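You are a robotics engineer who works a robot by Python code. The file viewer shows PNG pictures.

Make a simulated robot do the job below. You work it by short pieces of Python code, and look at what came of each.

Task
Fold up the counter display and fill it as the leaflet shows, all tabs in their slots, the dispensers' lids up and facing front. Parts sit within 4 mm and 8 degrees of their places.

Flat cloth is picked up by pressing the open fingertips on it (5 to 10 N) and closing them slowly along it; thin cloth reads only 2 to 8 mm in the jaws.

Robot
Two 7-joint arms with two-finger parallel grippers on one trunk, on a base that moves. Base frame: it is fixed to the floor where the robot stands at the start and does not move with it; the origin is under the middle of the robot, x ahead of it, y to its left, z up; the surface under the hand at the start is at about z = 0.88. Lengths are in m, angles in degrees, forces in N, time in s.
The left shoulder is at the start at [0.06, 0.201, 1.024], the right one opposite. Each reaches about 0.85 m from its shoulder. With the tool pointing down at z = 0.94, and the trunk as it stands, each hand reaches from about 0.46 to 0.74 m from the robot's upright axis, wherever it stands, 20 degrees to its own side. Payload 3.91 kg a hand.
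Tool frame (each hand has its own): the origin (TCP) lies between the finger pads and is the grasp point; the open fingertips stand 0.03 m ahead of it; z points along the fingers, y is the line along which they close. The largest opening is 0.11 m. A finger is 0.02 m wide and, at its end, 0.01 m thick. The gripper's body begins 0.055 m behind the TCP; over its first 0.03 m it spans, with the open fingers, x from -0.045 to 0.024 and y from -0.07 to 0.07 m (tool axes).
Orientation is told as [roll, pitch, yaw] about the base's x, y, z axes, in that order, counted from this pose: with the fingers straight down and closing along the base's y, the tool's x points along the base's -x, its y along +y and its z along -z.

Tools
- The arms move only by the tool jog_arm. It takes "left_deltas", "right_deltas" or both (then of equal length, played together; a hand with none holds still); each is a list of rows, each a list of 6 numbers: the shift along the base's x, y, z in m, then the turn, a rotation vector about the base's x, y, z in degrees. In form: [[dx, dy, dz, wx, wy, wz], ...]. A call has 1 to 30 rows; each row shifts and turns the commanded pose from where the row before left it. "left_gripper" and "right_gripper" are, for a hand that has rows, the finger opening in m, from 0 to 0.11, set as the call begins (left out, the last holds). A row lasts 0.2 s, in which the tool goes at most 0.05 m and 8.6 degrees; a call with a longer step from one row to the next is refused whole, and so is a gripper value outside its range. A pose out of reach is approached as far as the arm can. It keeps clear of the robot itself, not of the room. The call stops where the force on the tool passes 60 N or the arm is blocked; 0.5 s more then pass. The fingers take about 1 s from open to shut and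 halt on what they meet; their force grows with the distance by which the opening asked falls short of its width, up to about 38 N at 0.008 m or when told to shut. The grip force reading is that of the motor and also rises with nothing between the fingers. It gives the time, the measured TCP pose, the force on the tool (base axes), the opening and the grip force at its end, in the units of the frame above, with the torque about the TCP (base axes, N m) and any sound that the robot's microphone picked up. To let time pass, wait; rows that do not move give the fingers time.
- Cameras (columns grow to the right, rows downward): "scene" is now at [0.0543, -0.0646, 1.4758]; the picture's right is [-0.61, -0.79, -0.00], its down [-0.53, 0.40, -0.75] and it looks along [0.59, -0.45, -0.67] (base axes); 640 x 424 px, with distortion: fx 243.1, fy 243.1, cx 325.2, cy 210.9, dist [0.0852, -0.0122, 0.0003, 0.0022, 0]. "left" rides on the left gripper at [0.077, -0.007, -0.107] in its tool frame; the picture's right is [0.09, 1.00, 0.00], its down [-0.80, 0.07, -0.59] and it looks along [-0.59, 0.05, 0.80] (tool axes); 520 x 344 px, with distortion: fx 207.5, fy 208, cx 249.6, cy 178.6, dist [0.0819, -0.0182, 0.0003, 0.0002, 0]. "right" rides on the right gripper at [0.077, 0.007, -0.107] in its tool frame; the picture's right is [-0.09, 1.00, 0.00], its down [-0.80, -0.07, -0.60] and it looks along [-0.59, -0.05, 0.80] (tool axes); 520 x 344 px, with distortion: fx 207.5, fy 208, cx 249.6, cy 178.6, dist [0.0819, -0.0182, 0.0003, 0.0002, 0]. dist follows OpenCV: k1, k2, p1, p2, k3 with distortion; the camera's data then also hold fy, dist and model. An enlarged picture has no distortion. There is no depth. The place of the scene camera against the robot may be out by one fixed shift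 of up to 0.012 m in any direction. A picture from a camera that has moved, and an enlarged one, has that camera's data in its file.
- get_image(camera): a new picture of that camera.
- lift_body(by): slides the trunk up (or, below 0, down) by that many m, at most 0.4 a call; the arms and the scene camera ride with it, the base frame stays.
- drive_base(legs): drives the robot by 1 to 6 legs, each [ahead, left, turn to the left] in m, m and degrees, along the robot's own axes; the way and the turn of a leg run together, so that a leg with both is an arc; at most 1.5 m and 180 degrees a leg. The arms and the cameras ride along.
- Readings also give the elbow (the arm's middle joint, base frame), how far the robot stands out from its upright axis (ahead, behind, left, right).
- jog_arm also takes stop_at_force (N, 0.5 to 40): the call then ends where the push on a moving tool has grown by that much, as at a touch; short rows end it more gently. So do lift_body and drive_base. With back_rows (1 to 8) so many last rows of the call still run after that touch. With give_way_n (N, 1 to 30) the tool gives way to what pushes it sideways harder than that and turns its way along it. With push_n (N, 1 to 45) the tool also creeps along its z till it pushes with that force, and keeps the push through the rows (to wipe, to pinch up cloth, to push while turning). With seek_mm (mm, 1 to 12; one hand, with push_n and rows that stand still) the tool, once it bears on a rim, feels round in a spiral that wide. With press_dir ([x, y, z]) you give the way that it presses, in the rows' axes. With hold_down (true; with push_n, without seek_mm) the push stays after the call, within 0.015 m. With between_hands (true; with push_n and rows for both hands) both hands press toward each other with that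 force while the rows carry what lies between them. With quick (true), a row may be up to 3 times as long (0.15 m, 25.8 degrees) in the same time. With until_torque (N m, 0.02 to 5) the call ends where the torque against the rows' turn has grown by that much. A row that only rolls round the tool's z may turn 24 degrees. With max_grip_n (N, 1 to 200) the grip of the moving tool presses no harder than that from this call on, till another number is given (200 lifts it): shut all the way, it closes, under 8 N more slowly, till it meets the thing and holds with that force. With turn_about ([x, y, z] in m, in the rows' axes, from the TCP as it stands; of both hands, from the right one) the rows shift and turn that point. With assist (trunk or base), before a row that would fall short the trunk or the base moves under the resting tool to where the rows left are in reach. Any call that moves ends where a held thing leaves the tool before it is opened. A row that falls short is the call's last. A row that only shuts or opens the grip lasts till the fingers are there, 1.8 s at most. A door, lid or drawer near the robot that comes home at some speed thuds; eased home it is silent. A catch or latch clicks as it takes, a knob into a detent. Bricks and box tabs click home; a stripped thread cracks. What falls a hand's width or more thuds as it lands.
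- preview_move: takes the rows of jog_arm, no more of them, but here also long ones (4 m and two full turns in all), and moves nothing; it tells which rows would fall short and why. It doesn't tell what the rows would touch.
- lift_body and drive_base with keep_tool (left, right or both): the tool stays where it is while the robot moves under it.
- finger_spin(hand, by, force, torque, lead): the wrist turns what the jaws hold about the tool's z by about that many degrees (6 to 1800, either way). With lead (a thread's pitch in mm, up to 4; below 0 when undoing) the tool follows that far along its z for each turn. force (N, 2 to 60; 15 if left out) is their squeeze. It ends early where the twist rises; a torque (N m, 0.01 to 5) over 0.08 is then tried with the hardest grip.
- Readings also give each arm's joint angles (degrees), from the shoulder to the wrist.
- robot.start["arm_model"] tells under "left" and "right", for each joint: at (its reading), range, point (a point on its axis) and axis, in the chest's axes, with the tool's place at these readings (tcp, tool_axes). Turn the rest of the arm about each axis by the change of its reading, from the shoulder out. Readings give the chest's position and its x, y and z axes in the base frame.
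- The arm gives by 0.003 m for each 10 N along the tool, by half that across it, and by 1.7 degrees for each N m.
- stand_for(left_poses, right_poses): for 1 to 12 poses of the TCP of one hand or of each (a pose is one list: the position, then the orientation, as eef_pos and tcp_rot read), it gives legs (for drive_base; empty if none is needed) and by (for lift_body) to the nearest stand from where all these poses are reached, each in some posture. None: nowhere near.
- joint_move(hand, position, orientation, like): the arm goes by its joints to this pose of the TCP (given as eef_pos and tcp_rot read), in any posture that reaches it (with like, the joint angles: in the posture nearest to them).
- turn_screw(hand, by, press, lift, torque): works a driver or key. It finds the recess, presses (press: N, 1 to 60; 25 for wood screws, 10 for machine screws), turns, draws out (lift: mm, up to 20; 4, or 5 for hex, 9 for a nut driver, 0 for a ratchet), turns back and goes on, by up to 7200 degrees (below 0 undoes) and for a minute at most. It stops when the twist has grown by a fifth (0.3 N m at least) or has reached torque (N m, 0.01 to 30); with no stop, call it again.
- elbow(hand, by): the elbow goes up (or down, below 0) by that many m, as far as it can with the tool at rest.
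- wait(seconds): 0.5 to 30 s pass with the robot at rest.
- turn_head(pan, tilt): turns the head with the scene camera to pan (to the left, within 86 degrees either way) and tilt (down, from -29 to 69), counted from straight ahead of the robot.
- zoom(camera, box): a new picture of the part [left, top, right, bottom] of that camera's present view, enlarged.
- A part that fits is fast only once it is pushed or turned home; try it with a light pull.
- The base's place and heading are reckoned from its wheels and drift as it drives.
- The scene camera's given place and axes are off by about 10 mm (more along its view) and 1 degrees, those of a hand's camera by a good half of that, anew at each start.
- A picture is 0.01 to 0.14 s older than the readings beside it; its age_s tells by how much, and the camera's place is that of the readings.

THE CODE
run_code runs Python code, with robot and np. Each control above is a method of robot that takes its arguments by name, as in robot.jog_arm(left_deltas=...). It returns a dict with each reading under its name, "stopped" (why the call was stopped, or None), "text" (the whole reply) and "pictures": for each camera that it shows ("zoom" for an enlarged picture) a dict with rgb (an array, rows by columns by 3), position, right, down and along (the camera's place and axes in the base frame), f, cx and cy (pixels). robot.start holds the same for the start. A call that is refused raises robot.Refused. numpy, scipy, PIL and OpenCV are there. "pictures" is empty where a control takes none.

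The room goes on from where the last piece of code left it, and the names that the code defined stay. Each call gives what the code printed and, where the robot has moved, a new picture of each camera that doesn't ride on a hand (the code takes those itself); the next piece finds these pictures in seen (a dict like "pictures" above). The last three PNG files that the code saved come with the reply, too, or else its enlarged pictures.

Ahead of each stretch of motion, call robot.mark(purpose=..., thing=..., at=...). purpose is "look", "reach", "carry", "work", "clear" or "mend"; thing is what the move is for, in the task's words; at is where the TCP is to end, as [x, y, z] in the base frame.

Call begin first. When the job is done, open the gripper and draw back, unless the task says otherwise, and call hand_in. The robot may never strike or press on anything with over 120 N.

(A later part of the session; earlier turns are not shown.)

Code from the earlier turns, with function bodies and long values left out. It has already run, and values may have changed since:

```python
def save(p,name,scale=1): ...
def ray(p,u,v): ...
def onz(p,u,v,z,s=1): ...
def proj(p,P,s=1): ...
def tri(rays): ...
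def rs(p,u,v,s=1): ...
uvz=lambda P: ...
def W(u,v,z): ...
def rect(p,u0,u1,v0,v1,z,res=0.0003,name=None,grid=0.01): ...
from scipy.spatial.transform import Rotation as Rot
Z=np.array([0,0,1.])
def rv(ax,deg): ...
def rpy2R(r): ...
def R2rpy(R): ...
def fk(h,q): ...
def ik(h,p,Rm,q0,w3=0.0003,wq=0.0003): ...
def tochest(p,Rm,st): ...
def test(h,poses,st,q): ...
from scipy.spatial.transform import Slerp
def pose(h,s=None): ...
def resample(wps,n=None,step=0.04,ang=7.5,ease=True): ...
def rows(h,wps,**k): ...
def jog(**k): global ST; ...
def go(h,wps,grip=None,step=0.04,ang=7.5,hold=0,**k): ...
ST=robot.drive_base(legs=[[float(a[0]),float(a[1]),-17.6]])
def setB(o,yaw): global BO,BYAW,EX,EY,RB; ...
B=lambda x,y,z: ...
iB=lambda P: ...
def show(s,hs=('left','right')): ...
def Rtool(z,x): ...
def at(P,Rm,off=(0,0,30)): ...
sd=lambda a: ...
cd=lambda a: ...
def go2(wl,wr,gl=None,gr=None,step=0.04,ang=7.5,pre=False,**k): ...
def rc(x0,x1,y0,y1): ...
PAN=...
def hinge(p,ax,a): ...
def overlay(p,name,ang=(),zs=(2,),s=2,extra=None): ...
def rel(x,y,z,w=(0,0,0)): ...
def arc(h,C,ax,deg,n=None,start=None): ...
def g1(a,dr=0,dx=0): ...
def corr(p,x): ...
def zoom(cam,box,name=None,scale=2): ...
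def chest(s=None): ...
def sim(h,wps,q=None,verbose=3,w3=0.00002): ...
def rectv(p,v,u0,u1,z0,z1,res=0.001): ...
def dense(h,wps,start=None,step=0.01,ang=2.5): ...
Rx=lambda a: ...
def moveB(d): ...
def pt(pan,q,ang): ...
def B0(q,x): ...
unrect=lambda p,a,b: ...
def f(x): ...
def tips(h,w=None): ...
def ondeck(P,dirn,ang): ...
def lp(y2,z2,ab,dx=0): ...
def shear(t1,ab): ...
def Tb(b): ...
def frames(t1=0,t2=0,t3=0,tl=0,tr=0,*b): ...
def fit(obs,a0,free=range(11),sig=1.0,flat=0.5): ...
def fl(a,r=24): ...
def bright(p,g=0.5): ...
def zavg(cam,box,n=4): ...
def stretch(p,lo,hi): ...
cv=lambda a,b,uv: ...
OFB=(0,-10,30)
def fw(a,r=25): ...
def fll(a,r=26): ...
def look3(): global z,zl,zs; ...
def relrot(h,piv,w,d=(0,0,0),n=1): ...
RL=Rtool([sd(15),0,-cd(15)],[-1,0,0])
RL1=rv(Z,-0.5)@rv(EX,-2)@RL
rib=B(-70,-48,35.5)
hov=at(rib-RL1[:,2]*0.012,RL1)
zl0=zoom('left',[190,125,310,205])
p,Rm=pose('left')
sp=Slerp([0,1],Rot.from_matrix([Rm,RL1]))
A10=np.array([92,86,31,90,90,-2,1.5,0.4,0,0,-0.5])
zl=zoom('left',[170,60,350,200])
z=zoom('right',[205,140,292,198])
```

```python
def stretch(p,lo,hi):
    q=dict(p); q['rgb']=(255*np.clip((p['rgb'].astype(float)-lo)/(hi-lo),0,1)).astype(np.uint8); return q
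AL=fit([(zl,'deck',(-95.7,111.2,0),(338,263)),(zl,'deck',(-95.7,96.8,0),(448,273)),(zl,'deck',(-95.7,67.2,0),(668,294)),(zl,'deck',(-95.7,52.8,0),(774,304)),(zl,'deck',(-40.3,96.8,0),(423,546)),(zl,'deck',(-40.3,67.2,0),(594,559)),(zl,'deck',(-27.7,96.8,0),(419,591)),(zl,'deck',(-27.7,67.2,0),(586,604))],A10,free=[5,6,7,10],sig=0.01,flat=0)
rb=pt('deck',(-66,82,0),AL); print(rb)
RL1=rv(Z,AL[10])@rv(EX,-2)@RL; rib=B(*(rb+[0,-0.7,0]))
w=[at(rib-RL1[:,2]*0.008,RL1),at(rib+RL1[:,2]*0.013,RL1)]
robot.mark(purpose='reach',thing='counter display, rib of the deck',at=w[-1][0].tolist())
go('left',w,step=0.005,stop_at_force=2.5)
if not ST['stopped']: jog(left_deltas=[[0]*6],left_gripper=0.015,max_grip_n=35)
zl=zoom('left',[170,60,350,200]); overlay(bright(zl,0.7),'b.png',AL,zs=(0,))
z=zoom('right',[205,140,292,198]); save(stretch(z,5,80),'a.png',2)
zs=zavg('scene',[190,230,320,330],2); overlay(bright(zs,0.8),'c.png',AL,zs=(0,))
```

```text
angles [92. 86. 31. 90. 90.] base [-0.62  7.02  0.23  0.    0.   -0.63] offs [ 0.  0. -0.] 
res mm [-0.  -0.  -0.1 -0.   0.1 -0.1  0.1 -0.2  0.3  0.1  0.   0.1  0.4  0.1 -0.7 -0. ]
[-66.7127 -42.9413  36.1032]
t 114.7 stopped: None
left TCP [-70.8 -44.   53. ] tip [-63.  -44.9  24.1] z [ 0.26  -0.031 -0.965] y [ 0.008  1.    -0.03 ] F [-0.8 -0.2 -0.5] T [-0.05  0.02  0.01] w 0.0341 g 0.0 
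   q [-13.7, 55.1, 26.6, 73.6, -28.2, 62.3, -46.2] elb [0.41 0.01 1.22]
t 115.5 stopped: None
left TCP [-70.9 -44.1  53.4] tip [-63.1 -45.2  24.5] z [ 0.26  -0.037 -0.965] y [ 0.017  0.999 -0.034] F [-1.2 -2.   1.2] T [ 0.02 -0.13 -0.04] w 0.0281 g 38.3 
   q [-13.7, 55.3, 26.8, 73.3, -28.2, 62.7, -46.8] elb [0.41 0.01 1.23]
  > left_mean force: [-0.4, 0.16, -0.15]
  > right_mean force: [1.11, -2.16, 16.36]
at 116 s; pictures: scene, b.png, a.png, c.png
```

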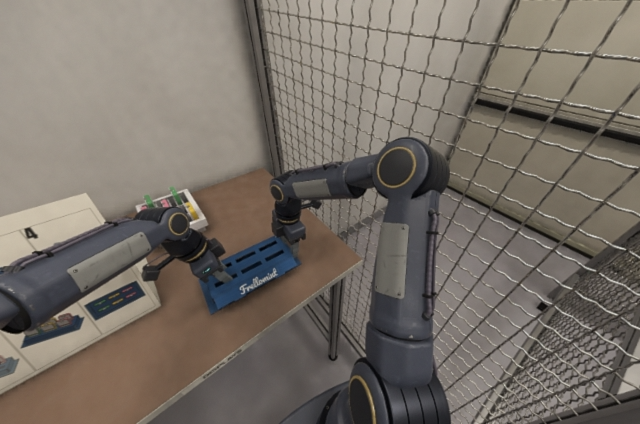

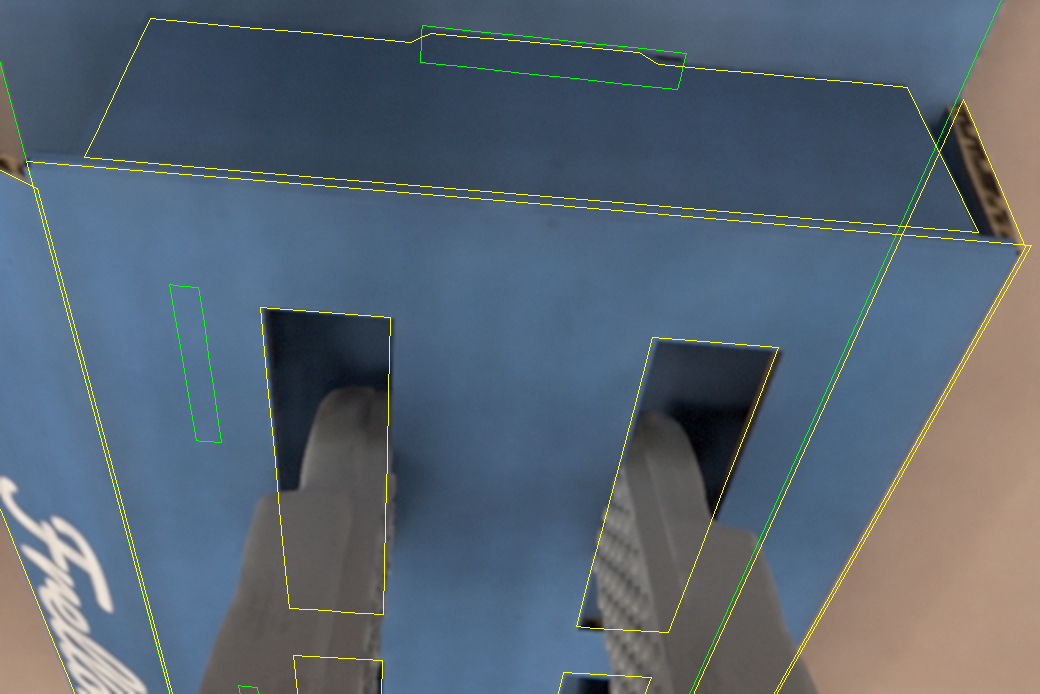

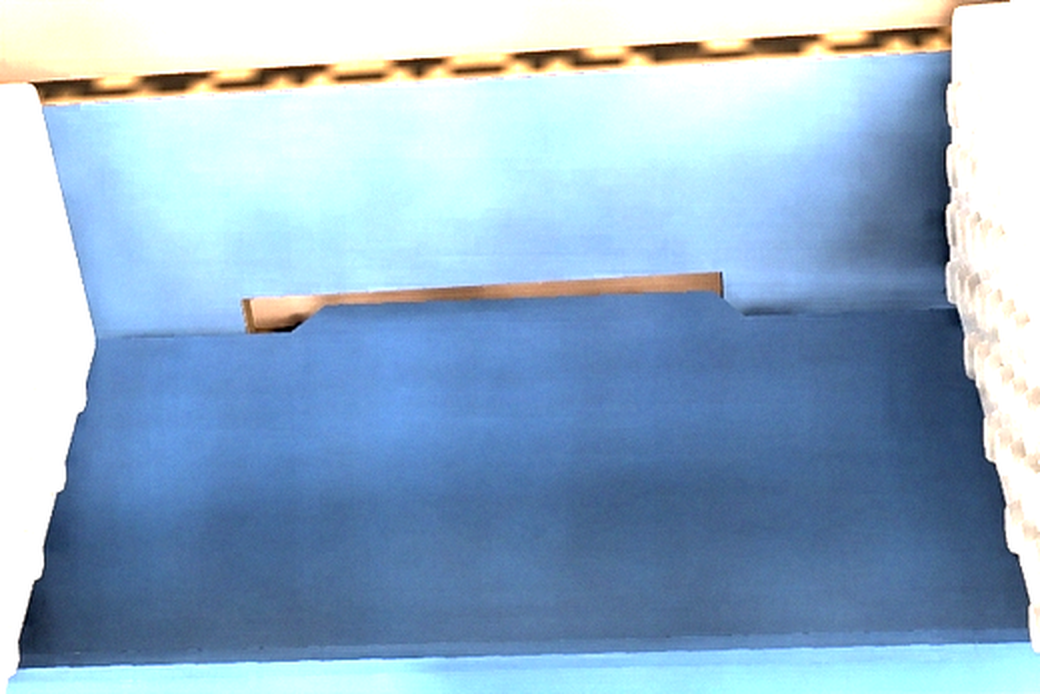

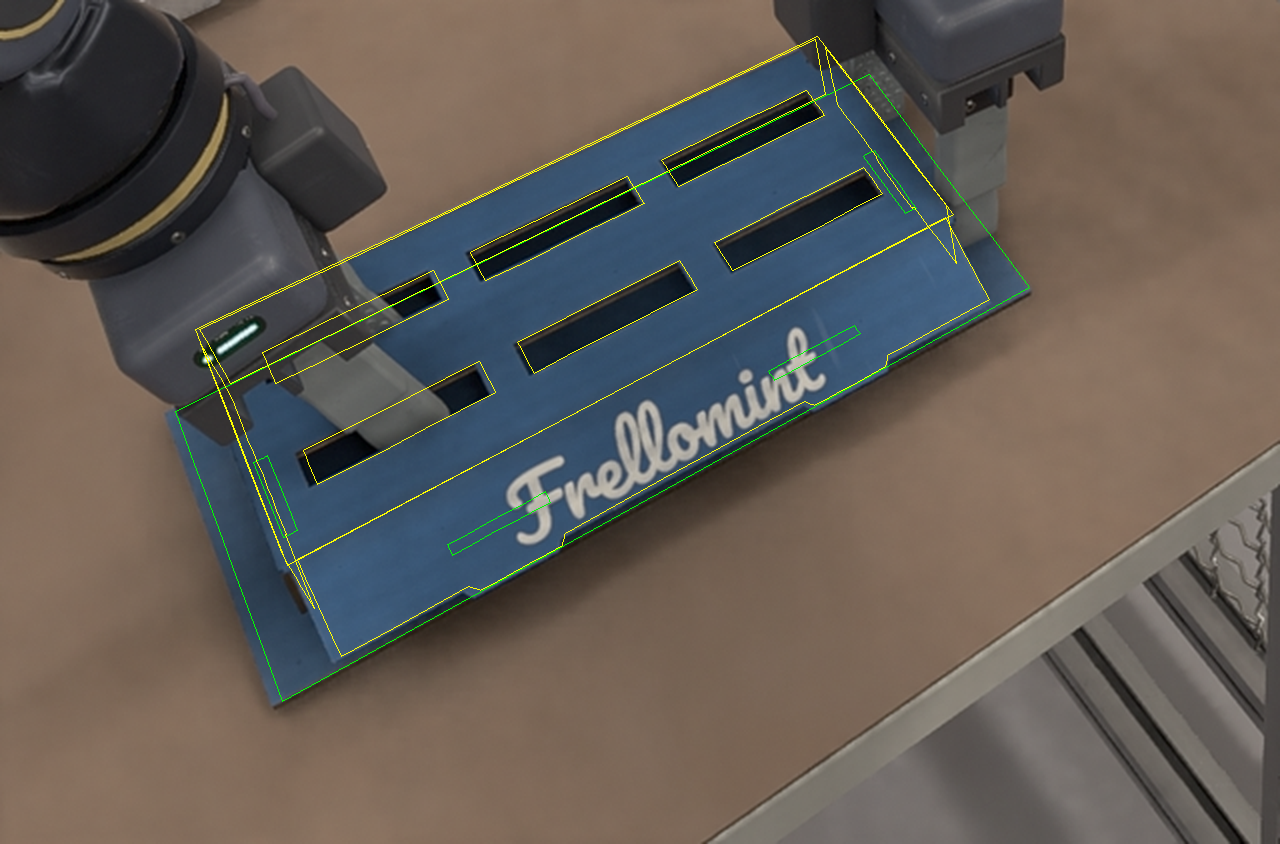

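```python
moveB((-1.3,6.3,-0.8)); RG=Rtool([0,0,-1],[1,0,0]); A10=np.array([92,86,31,89,89,0,0,0.4,0,0,0])
RW2=rv(EX,3)@RG
wr=[at(B(135,-120,22),rv(EY,4)@RG),at(B(95,-160,24),RW2),at(B(30,-158,20),RW2),at(B(8,-136,15),RW2,OFB)]
robot.mark(purpose='reach',thing='counter display, front wall',at=wr[-1][0].tolist())
jog(right_deltas=[rel(0,0.5,4),rel(0.7,0.5,3.8),rel(3,0,0.4),rel(6,0,1),rel(7,-8,8)])
z=zavg('right',[190,135,310,215],2); save(stretch(z,5,100),'b.png',2); show(ST,['left'])
sim('right',dense('right',wr),verbose=8); print(robot.preview_move(right_deltas=rows('right',wr))['text'])
go('right',wr,grip=0.0,step=0.025); show(ST,['left'])
zr=zavg('right',[100,0,330,190],2); overlay(bright(zr,0.7),'a.png',A10,zs=(0,),extra=tips('right',0.0001))
zl=zavg('left',[110,30,380,150]); overlay(stretch(zl,5,130),'c.png',A10,zs=(0,))
```

```text
t 117.0 stopped: None
right TCP [142.2 -62.8  42. ] tip [139.2 -62.6  12.1] z [-0.099  0.007 -0.995] y [ 0.019 -1.    -0.009] F [-0.7  0.6  0.5] T [ 0.04 -0.02  0.01] w 0.0554 g 0.0 
   q [26.6, 30.5, 25.1, 93.0, -31.1, 60.6, -77.1] elb [ 0.28 -0.57  1.27]
t 117.0 stopped: None
left TCP [-69.2 -49.2  54.1] tip [-61.4 -50.3  25.2] z [ 0.261 -0.034 -0.965] y [-0.001  0.999 -0.035] F [-0.6  0.7  1.4] T [-0.09 -0.13 -0.08] w 0.0281 g 38.3 
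   q [-13.7, 55.2, 26.8, 73.4, -28.1, 62.6, -46.6] elb [0.41 0.01 1.23]
0 [ 27.  29.  25.  95. -31.  60. -77.] err 0.000 0.0 elbow [ 0.276 -0.569  1.275]
8 [ 24.  18.  25. 112. -32.  54. -68.] err 0.000 0.0 elbow [ 0.227 -0.548  1.31 ]
16 [ 13.  20.  27. 117. -38.  53. -50.] err 0.000 0.0 elbow [ 0.244 -0.53   1.312]
20 [  7.  25.  26. 114. -40.  54. -44.] err 0.000 0.0 elbow [ 0.275 -0.519  1.303]
every row is in reach
t 119.5 stopped: None
right TCP [   7.6 -146.5   45.9] tip [   7.6 -145.    15.9] z [ 0.     0.049 -0.999] y [-0.001 -0.999 -0.049] F [-0.1  0.3 -0.3] T [-0.05  0.04 -0.02] w 0.0002 g 28.0 
   q [7.1, 25.6, 26.4, 113.4, -39.6, 54.2, -43.4] elb [ 0.27 -0.52  1.3 ]
t 119.5 stopped: None
left TCP [-69.4 -49.5  53.7] tip [-61.4 -50.5  24.8] z [ 0.266 -0.032 -0.964] y [-0.002  0.999 -0.034] F [-0.3  0.4  0.4] T [-0.02 -0.06  0.02] w 0.0281 g 37.6 
   q [-13.6, 55.2, 26.8, 73.5, -28.1, 62.4, -46.6] elb [0.41 0.01 1.23]
at 119 s; pictures: scene, b.png, a.png, c.png
```

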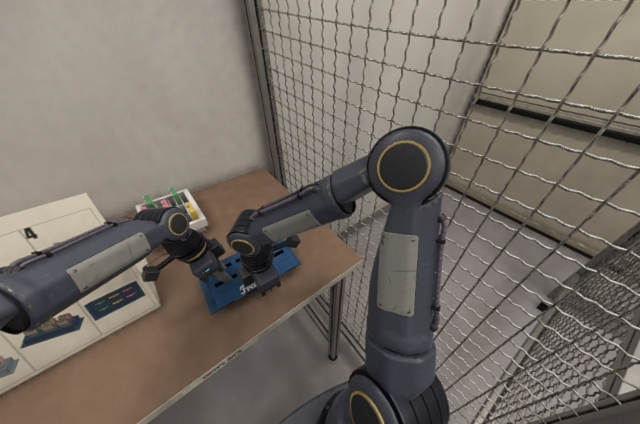

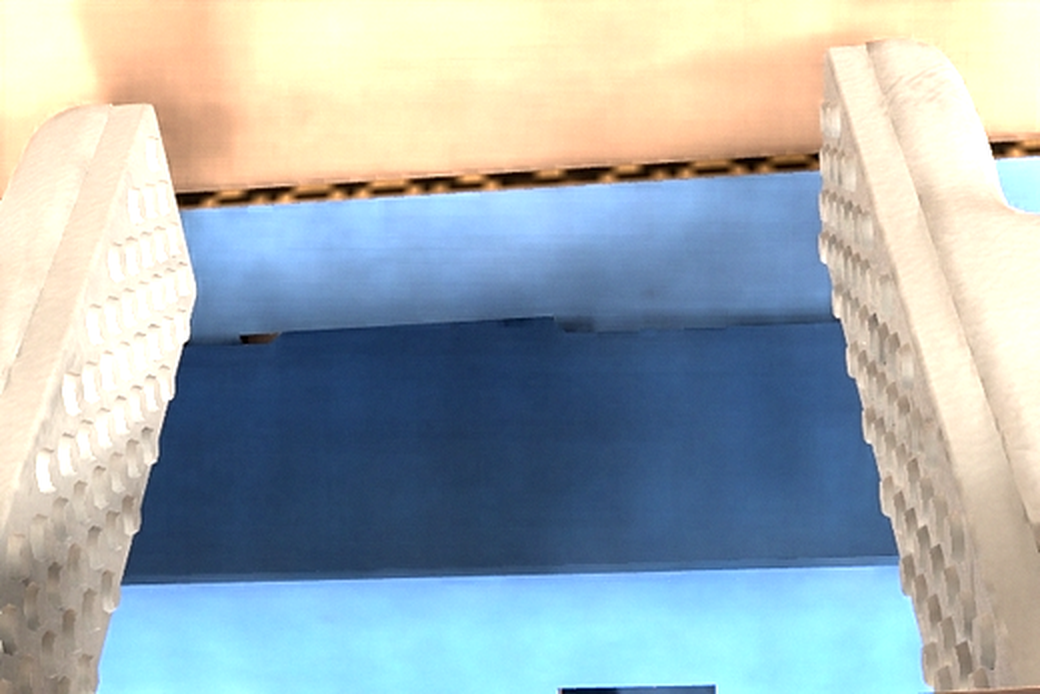

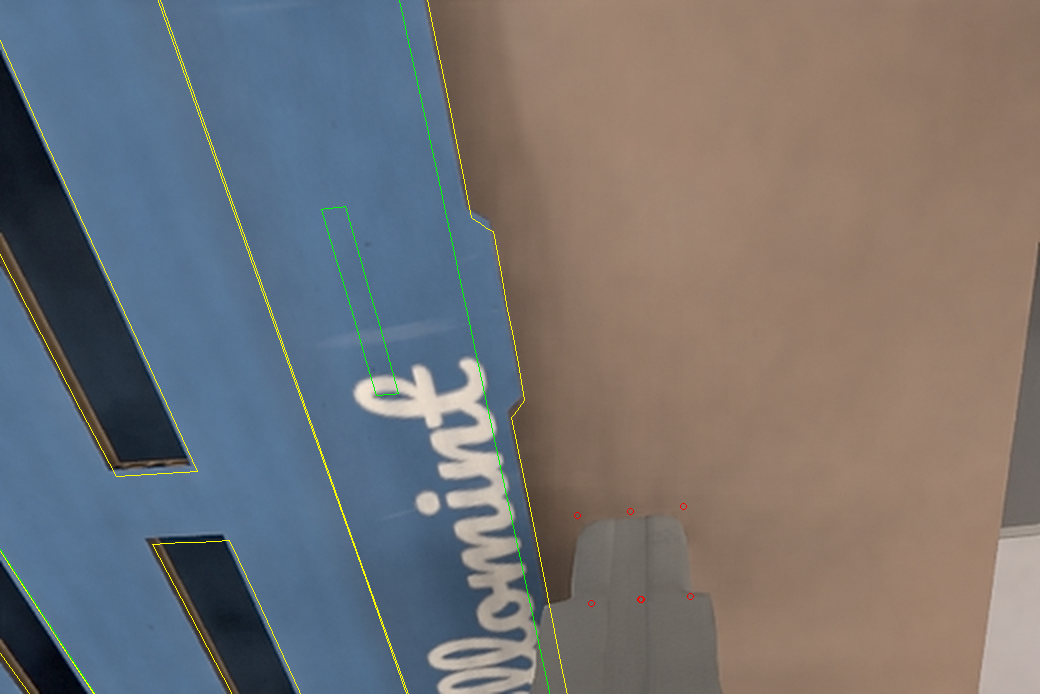

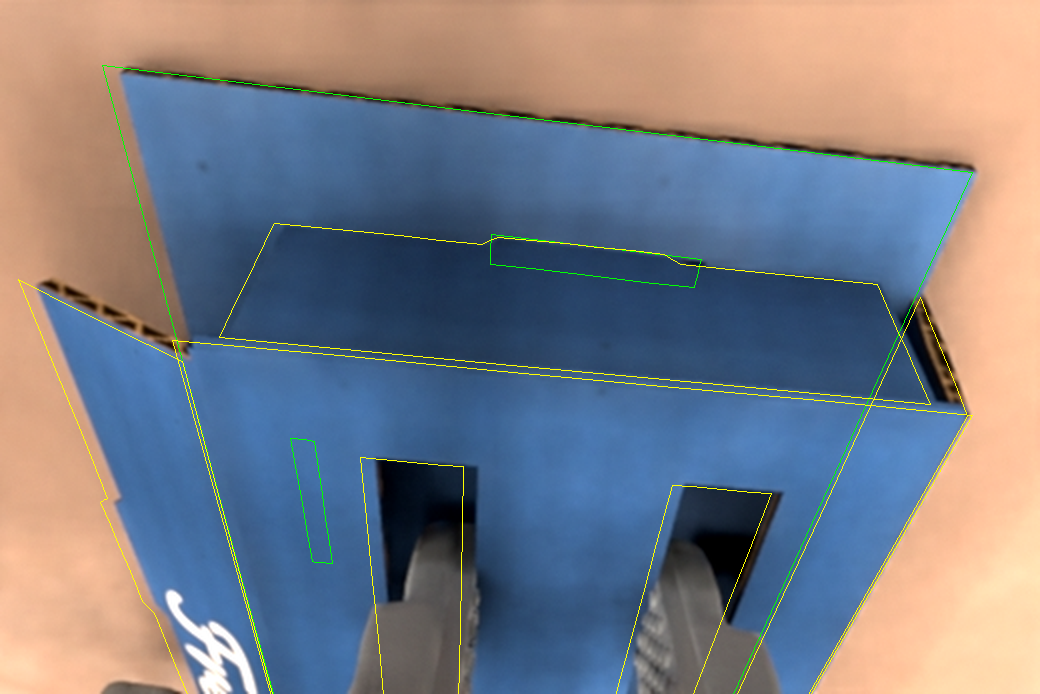

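```python
import inspect
show(ST)
p1=zoom('scene',[190,230,320,330],'a.png')
p2=zoom('right',[130,0,340,190],'b.png')
p3=zoom('left',[110,30,380,150],'c.png')
```

```text
t 119.5 stopped: None
left TCP [-69.4 -49.5  53.7] tip [-61.4 -50.5  24.8] z [ 0.266 -0.032 -0.964] y [-0.002  0.999 -0.034] F [-0.3  0.4  0.4] T [-0.02 -0.06  0.02] w 0.0281 g 37.6 
   q [-13.6, 55.2, 26.8, 73.5, -28.1, 62.4, -46.6] elb [0.41 0.01 1.23]
right TCP [   7.6 -146.5   45.9] tip [   7.6 -145.    15.9] z [ 0.     0.049 -0.999] y [-0.001 -0.999 -0.049] F [-0.1  0.3 -0.3] T [-0.05  0.04 -0.02] w 0.0002 g 28.0 
   q [7.1, 25.6, 26.4, 113.4, -39.6, 54.2, -43.4] elb [ 0.27 -0.52  1.3 ]
at 119 s; pictures: a.png, b.png, c.png
```

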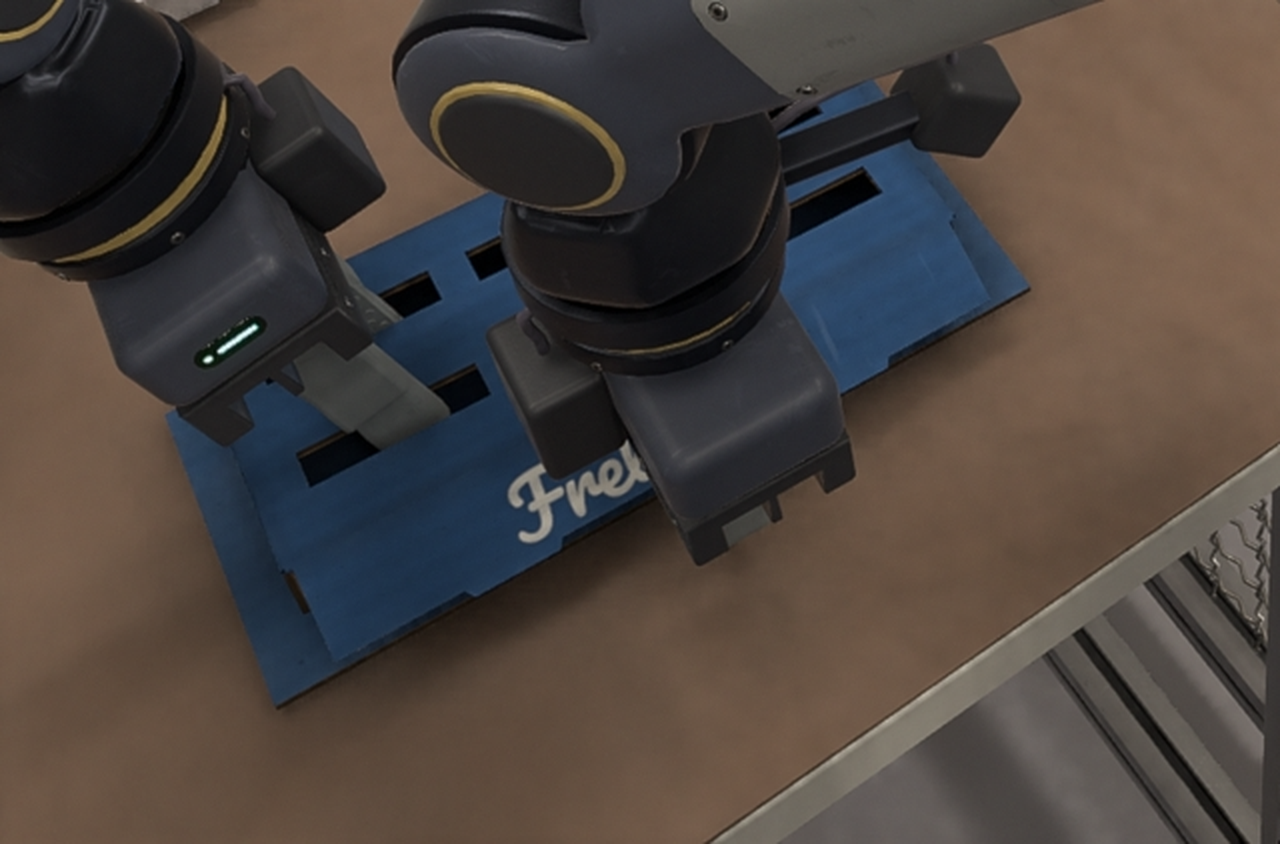

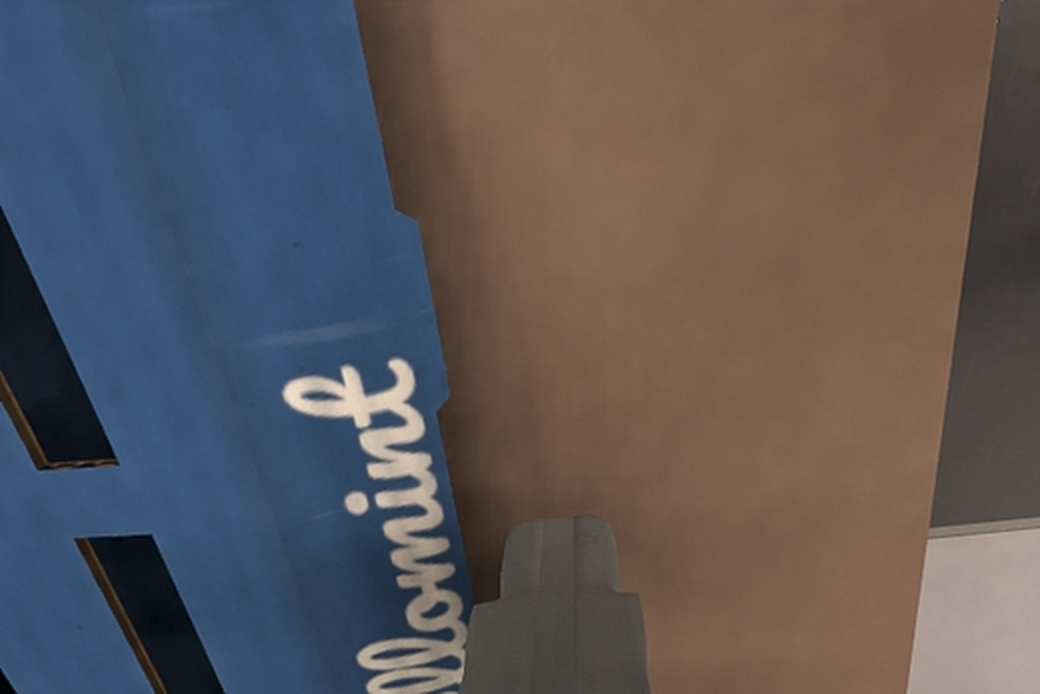

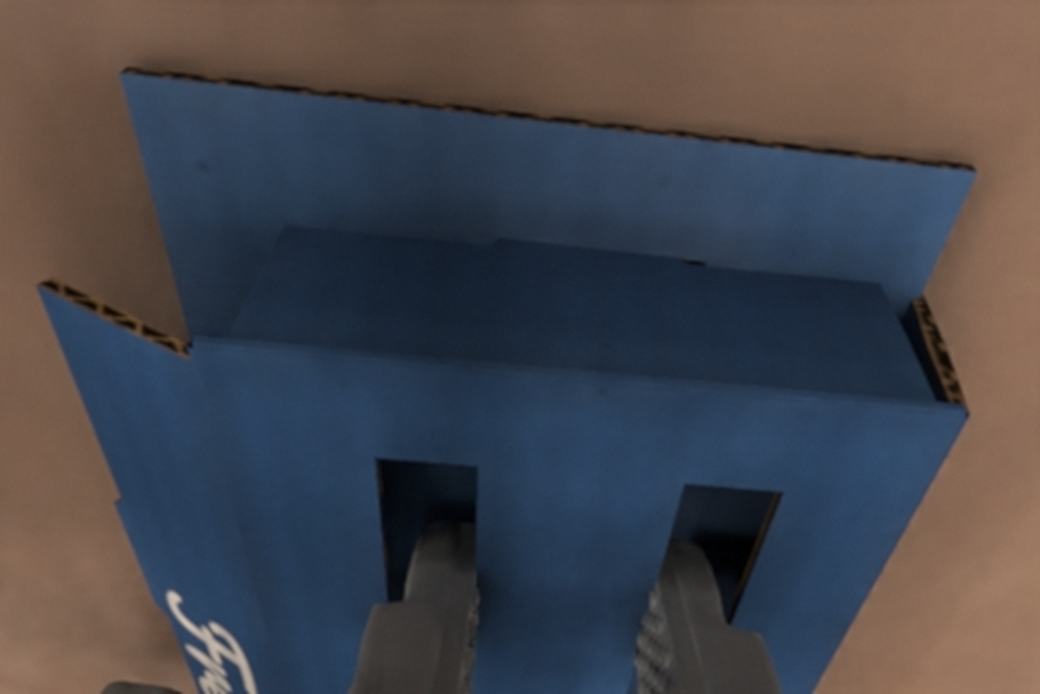

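```python
p,Rm=pose('right'); print(iB(p+Rm@np.array(OFB)/1000))
robot.mark(purpose='work',thing='front wall of the counter display',at=list(map(float,p+RB@np.array([0,20,-9.5])/1000)))
jog(right_deltas=[rel(0,4,0),rel(0,4,0),rel(0,3,-2.5),rel(0,3,-2.5),rel(0,3,-2.5),rel(0,3,-2),[0]*6,[0]*6],
    left_deltas=[[0]*6,[0]*6,rel(0,0,0.1),rel(0,0,0.1),rel(0,0,0.1),rel(0,0,0.2),[0]*6,[0]*6],stop_at_force=12)
print(ST['text'][-300:])
p1=zoom('scene',[190,230,320,330],'a.png')
p2=zoom('right',[130,0,340,190],'b.png')
p3=zoom('left',[110,30,380,150],'c.png')
```

```text
[   7.6618 -135.0092   16.4243]
t 121.2 stopped: None
left TCP [-69.7 -48.   53. ] tip [-61.8 -48.7  24.1] z [ 0.263 -0.021 -0.965] y [-0.013  1.    -0.025] F [ 1.   4.7 -1. ] T [ 0.22 -0.07  0.27] w 0.0281 g 37.9 
   q [-13.7, 55.1, 26.6, 73.7, -28.3, 61.8, -46.1] elb [0.41 0.01 1.23]
right TCP [   6.8 -127.2   36.9] tip [   6.8 -125.7    6.9] z [-0.     0.049 -0.999] y [ 0.    -0.999 -0.049] F [-0.8 -2.4  0.6] T [-0.05  0.02  0.04] w 0.0002 g 27.7 
   q [6.9, 28.9, 25.3, 110.2, -41.0, 54.2, -44.0] elb [ 0.29 -0.52  1.29]
  > left_mean force: [3.31, -1.33, -0.19]
  > right_mean force: [-3.52, 1.93, 1.56]
0.0]
trunk travel left (down, up): [-0.468, 0.122]
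robot x, y, heading: [0.0198, -0.2046, -17.9]
stands out: [0.574, 0.287, 0.287, 0.396]
chest position: [0.0187, -0.2068, 1.0231]
chest axes: [[0.9515, -0.3075, -0.0022], [0.3075, 0.9515, 0.0005], [0.0019, -0.0012, 1.0]]
head pan, tilt: [-37.4, 41.7]
at 121 s; pictures: scene, a.png, b.png, c.png
```

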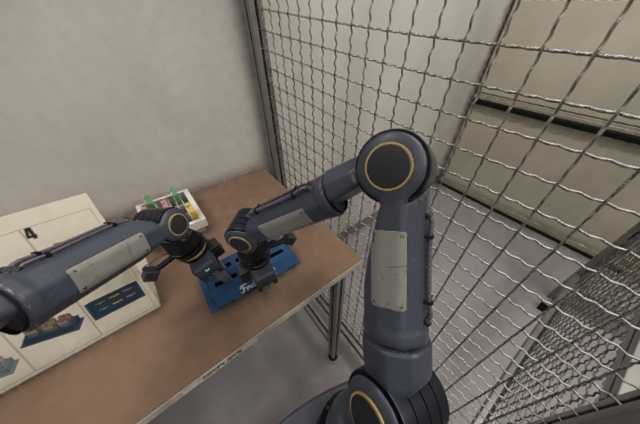

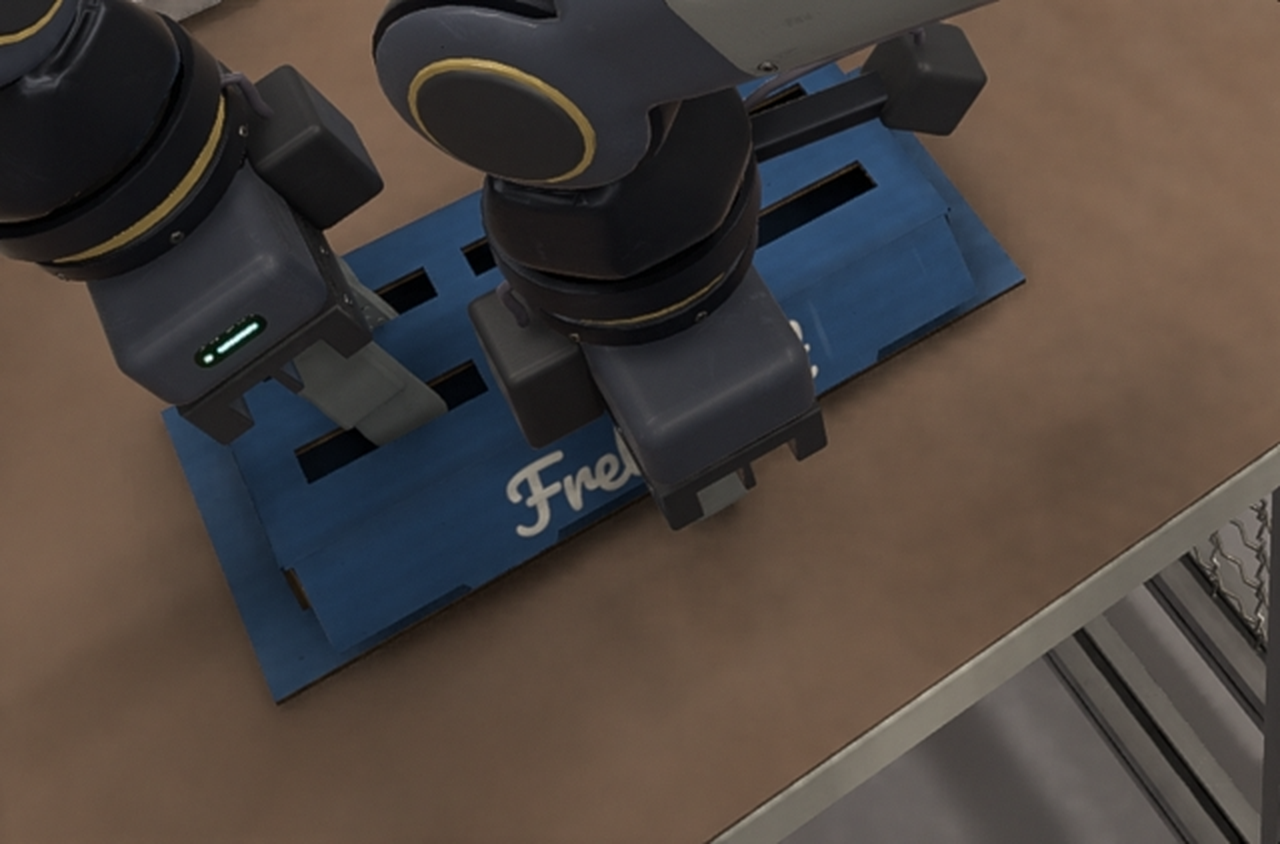

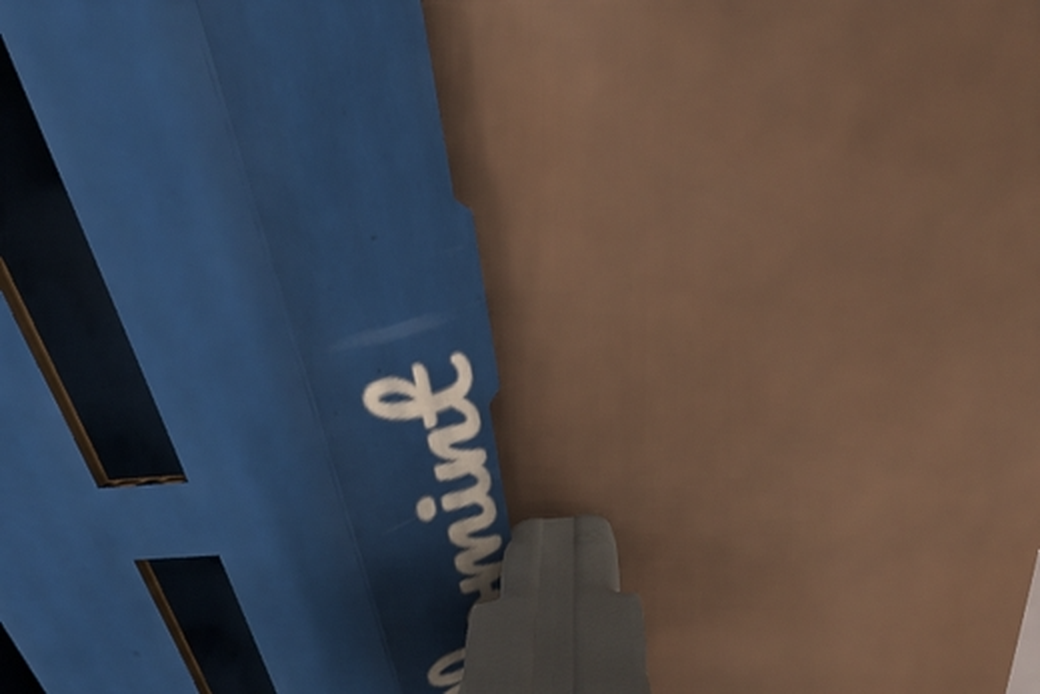

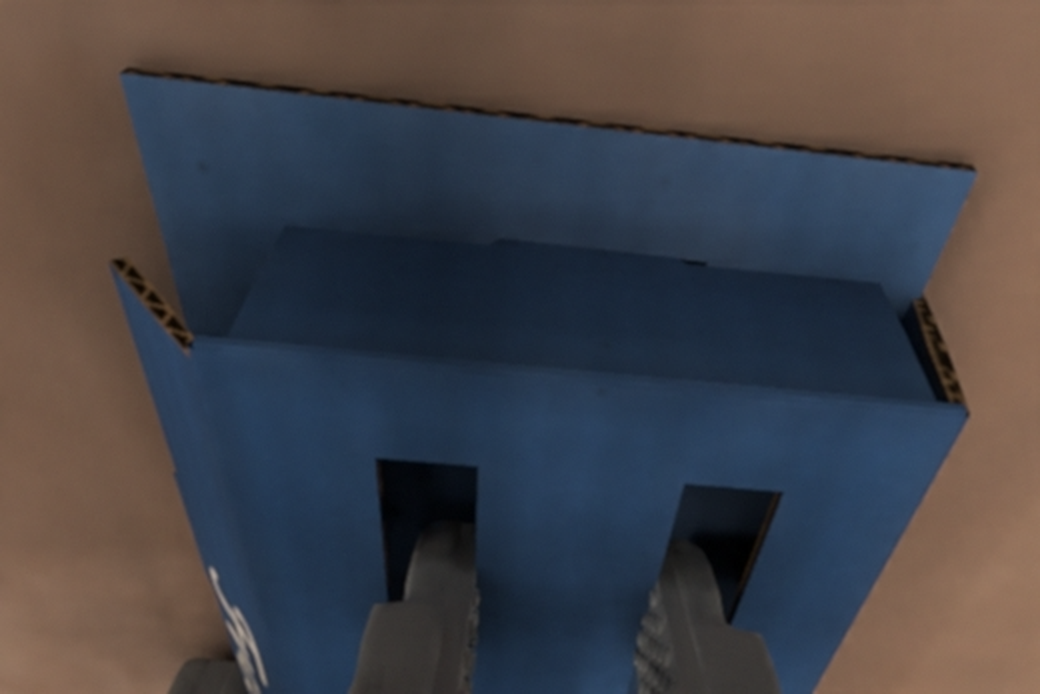

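```python
print({k:v for k,v in PAN.items()})
A11=[92,86,55,89,89,0,2.5,0.4,0,0,0.6]
overlay(p1,'a.png',A11,zs=(0,)); overlay(p2,'b.png',A11,zs=(0,),extra=tips('right')); overlay(p3,'c.png',A11,zs=(0,))
```

```text
{'base': [[(-128, -119), (128, -119), (128, 0), (-128, 0)], [(-71, -102.2), (-39, -102.2), (-39, -97.8), (-71, -97.8)], [(39, -102.2), (71, -102.2), (71, -97.8), (39, -97.8)], [(-112.2, -66), (-107.8, -66), (-107.8, -34), (-112.2, -34)], [(107.8, -66), (112.2, -66), (112.2, -34), (107.8, -34)]], 'back': [[(-110, 0), (110, 0), (110, 32), (-110, 32)]], 'deck': [[(-111, 31), (111, 31), (111, 133), (-111, 133)], [(-95.7, 52.8), (-40.3, 52.8), (-40.3, 67.2), (-95.7, 67.2)], [(-95.7, 96.8), (-40.3, 96.8), (-40.3, 111.2), (-95.7, 111.2)], [(-27.7, 52.8), (27.7, 52.8), (27.7, 67.2), (-27.7, 67.2)], [(-27.7, 96.8), (27.7, 96.8), (27.7, 111.2), (-27.7, 111.2)], [(40.3, 52.8), (95.7, 52.8), (95.7, 67.2), (40.3, 67.2)], [(40.3, 96.8), (95.7, 96.8), (95.7, 111.2), (40.3, 111.2)]], 'front': [[(-108, 132), (108, 132), (108, 163), (70, 163), (67.7, 165.8), (42.3, 165.8), (40, 163), (-40, 163), (-42.3, 165.8), (-67.7, 165.8), (-70, 163), (-108, 163)]], 'right': [[(110, 36.4), (141, 36.4), (141, 67), (143.8, 69.3), (143.8, 94.7), (141, 97), (141, 127.6), (110, 127.6)]], 'left': [[(-110, 36.4), (-141, 36.4), (-141, 67), (-143.8, 69.3), (-143.8, 94.7), (-141, 97), (-141, 127.6), (-110, 127.6)]]}
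at 121 s; pictures: a.png, b.png, c.png
```

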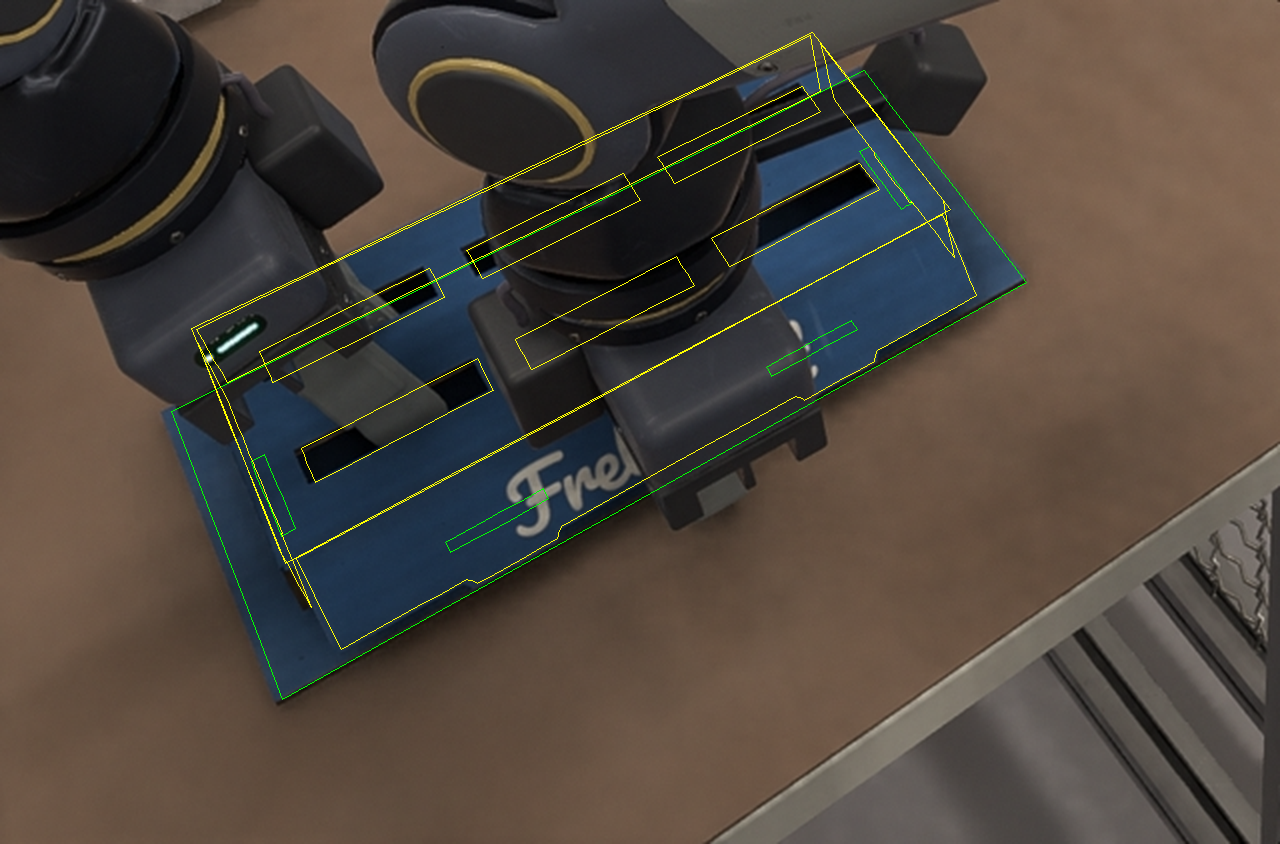

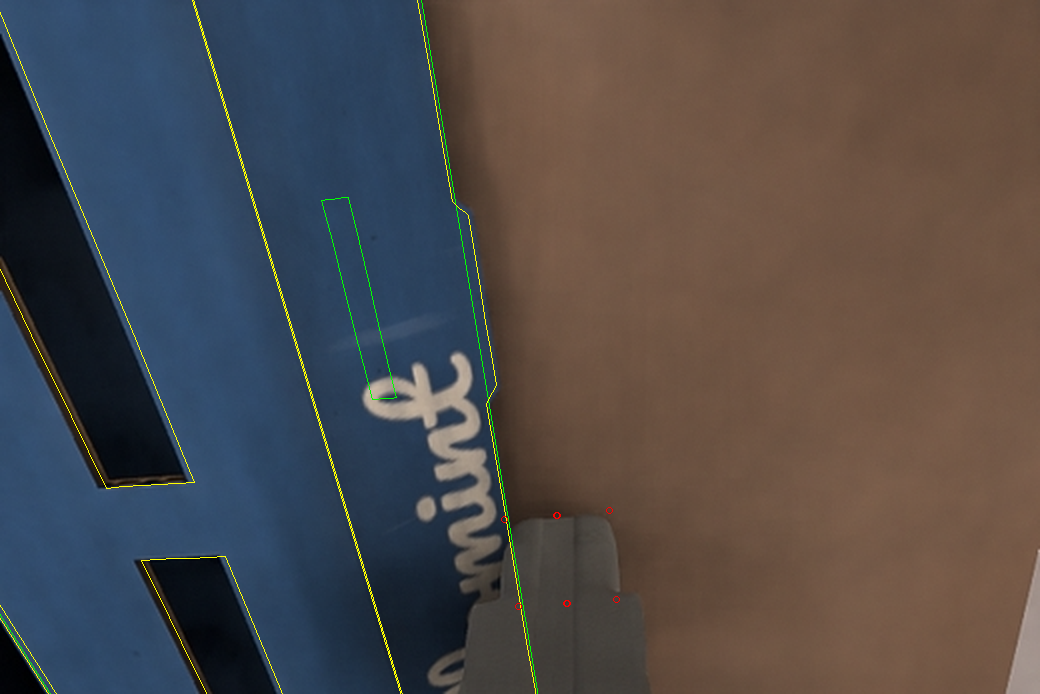

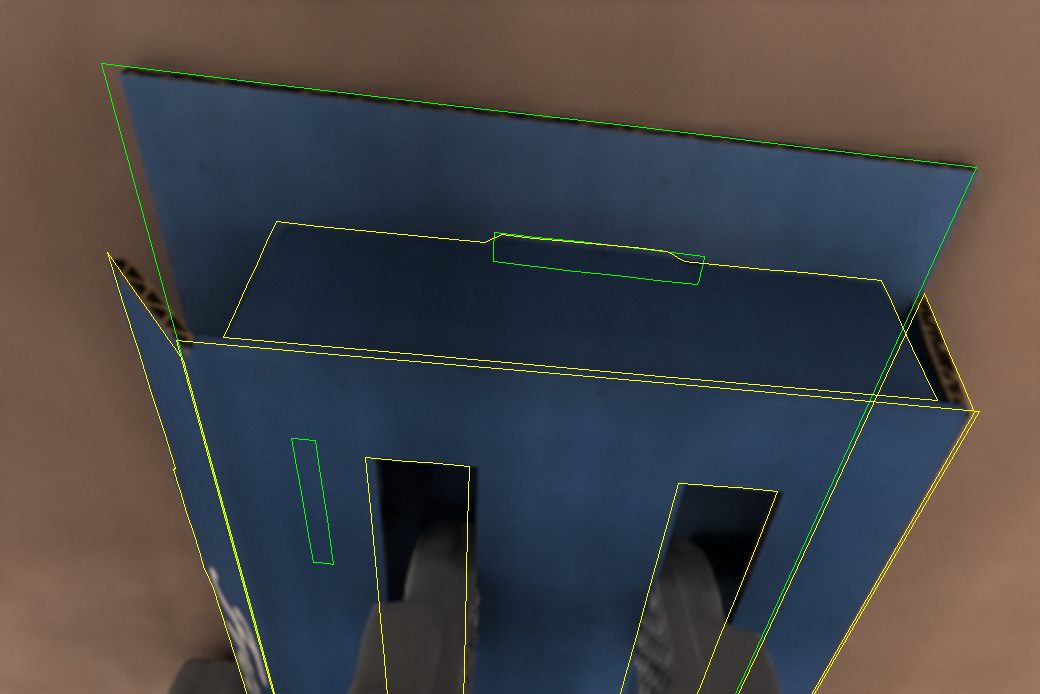

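```python
p,Rm=pose('right'); piv=p+Rm@np.array(OFB)/1000; print(iB(piv))
rr=[rel(0,3,-1),rel(0,3,-0.7)]+relrot('right',piv,(5,0,0),(0,6,0.5),n=3)
print(np.round(rr,4)); print('new z',RB.T@(Rot.from_rotvec(np.radians(RB@np.array([5.,0,0]))).as_matrix()@Rm)[:,2])
robot.mark(purpose='work',thing='front wall of the counter display',at=list(map(float,p+np.sum(np.array(rr)[:,:3],0))))
jog(right_deltas=rr+[[0]*6]*2,left_deltas=[rel(0,0,0.15),rel(0,0,0.15),rel(0,0,0.1),rel(0,0,0.05),rel(0,0,0.05),[0]*6,[0]*6],stop_at_force=9)
p1=zoom('scene',[190,230,320,330],'a.png')
p2=zoom('right',[130,0,340,190],'b.png')
p3=zoom('left',[110,30,380,150],'c.png')
```

```text
[   6.838  -115.736     7.4243]
[[ 0.0028 -0.0011 -0.001   0.      0.      0.    ]
 [ 0.0028 -0.0011 -0.0007  0.      0.      0.    ]
 [ 0.0011 -0.0004 -0.0002 -0.5925 -1.5578  0.    ]
 [ 0.0011 -0.0004 -0.0002 -0.5925 -1.5578 -0.    ]
 [ 0.0011 -0.0004 -0.0002 -0.5925 -1.5578  0.    ]]
new z [-0.      0.1357 -0.9907]
t 122.8 stopped: None
left TCP [-70.7 -46.2  55.6] tip [-62.7 -46.5  26.7] z [ 0.266 -0.012 -0.964] y [-0.021  1.    -0.019] F [0.  7.3 1.2] T [ 0.29 -0.11  0.5 ] w 0.0281 g 38.2 
   q [-13.7, 54.8, 26.5, 73.6, -28.3, 61.7, -45.7] elb [0.41 0.01 1.23]
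right TCP [   7.  -118.4   31.7] tip [   7.  -114.6    1.9] z [-0.002  0.129 -0.992] y [ 0.004 -0.992 -0.129] F [-0.3 -7.2 -1.3] T [-0.16  0.    0.05] w 0.0002 g 28.4 
   q [6.0, 28.2, 23.8, 112.2, -45.4, 49.2, -40.8] elb [ 0.29 -0.52  1.3 ]
  > left_mean force: [6.99, -2.99, 1.06]
  > right_mean force: [-7.32, 2.68, -1.33]
at 123 s; pictures: scene, a.png, b.png, c.png
```

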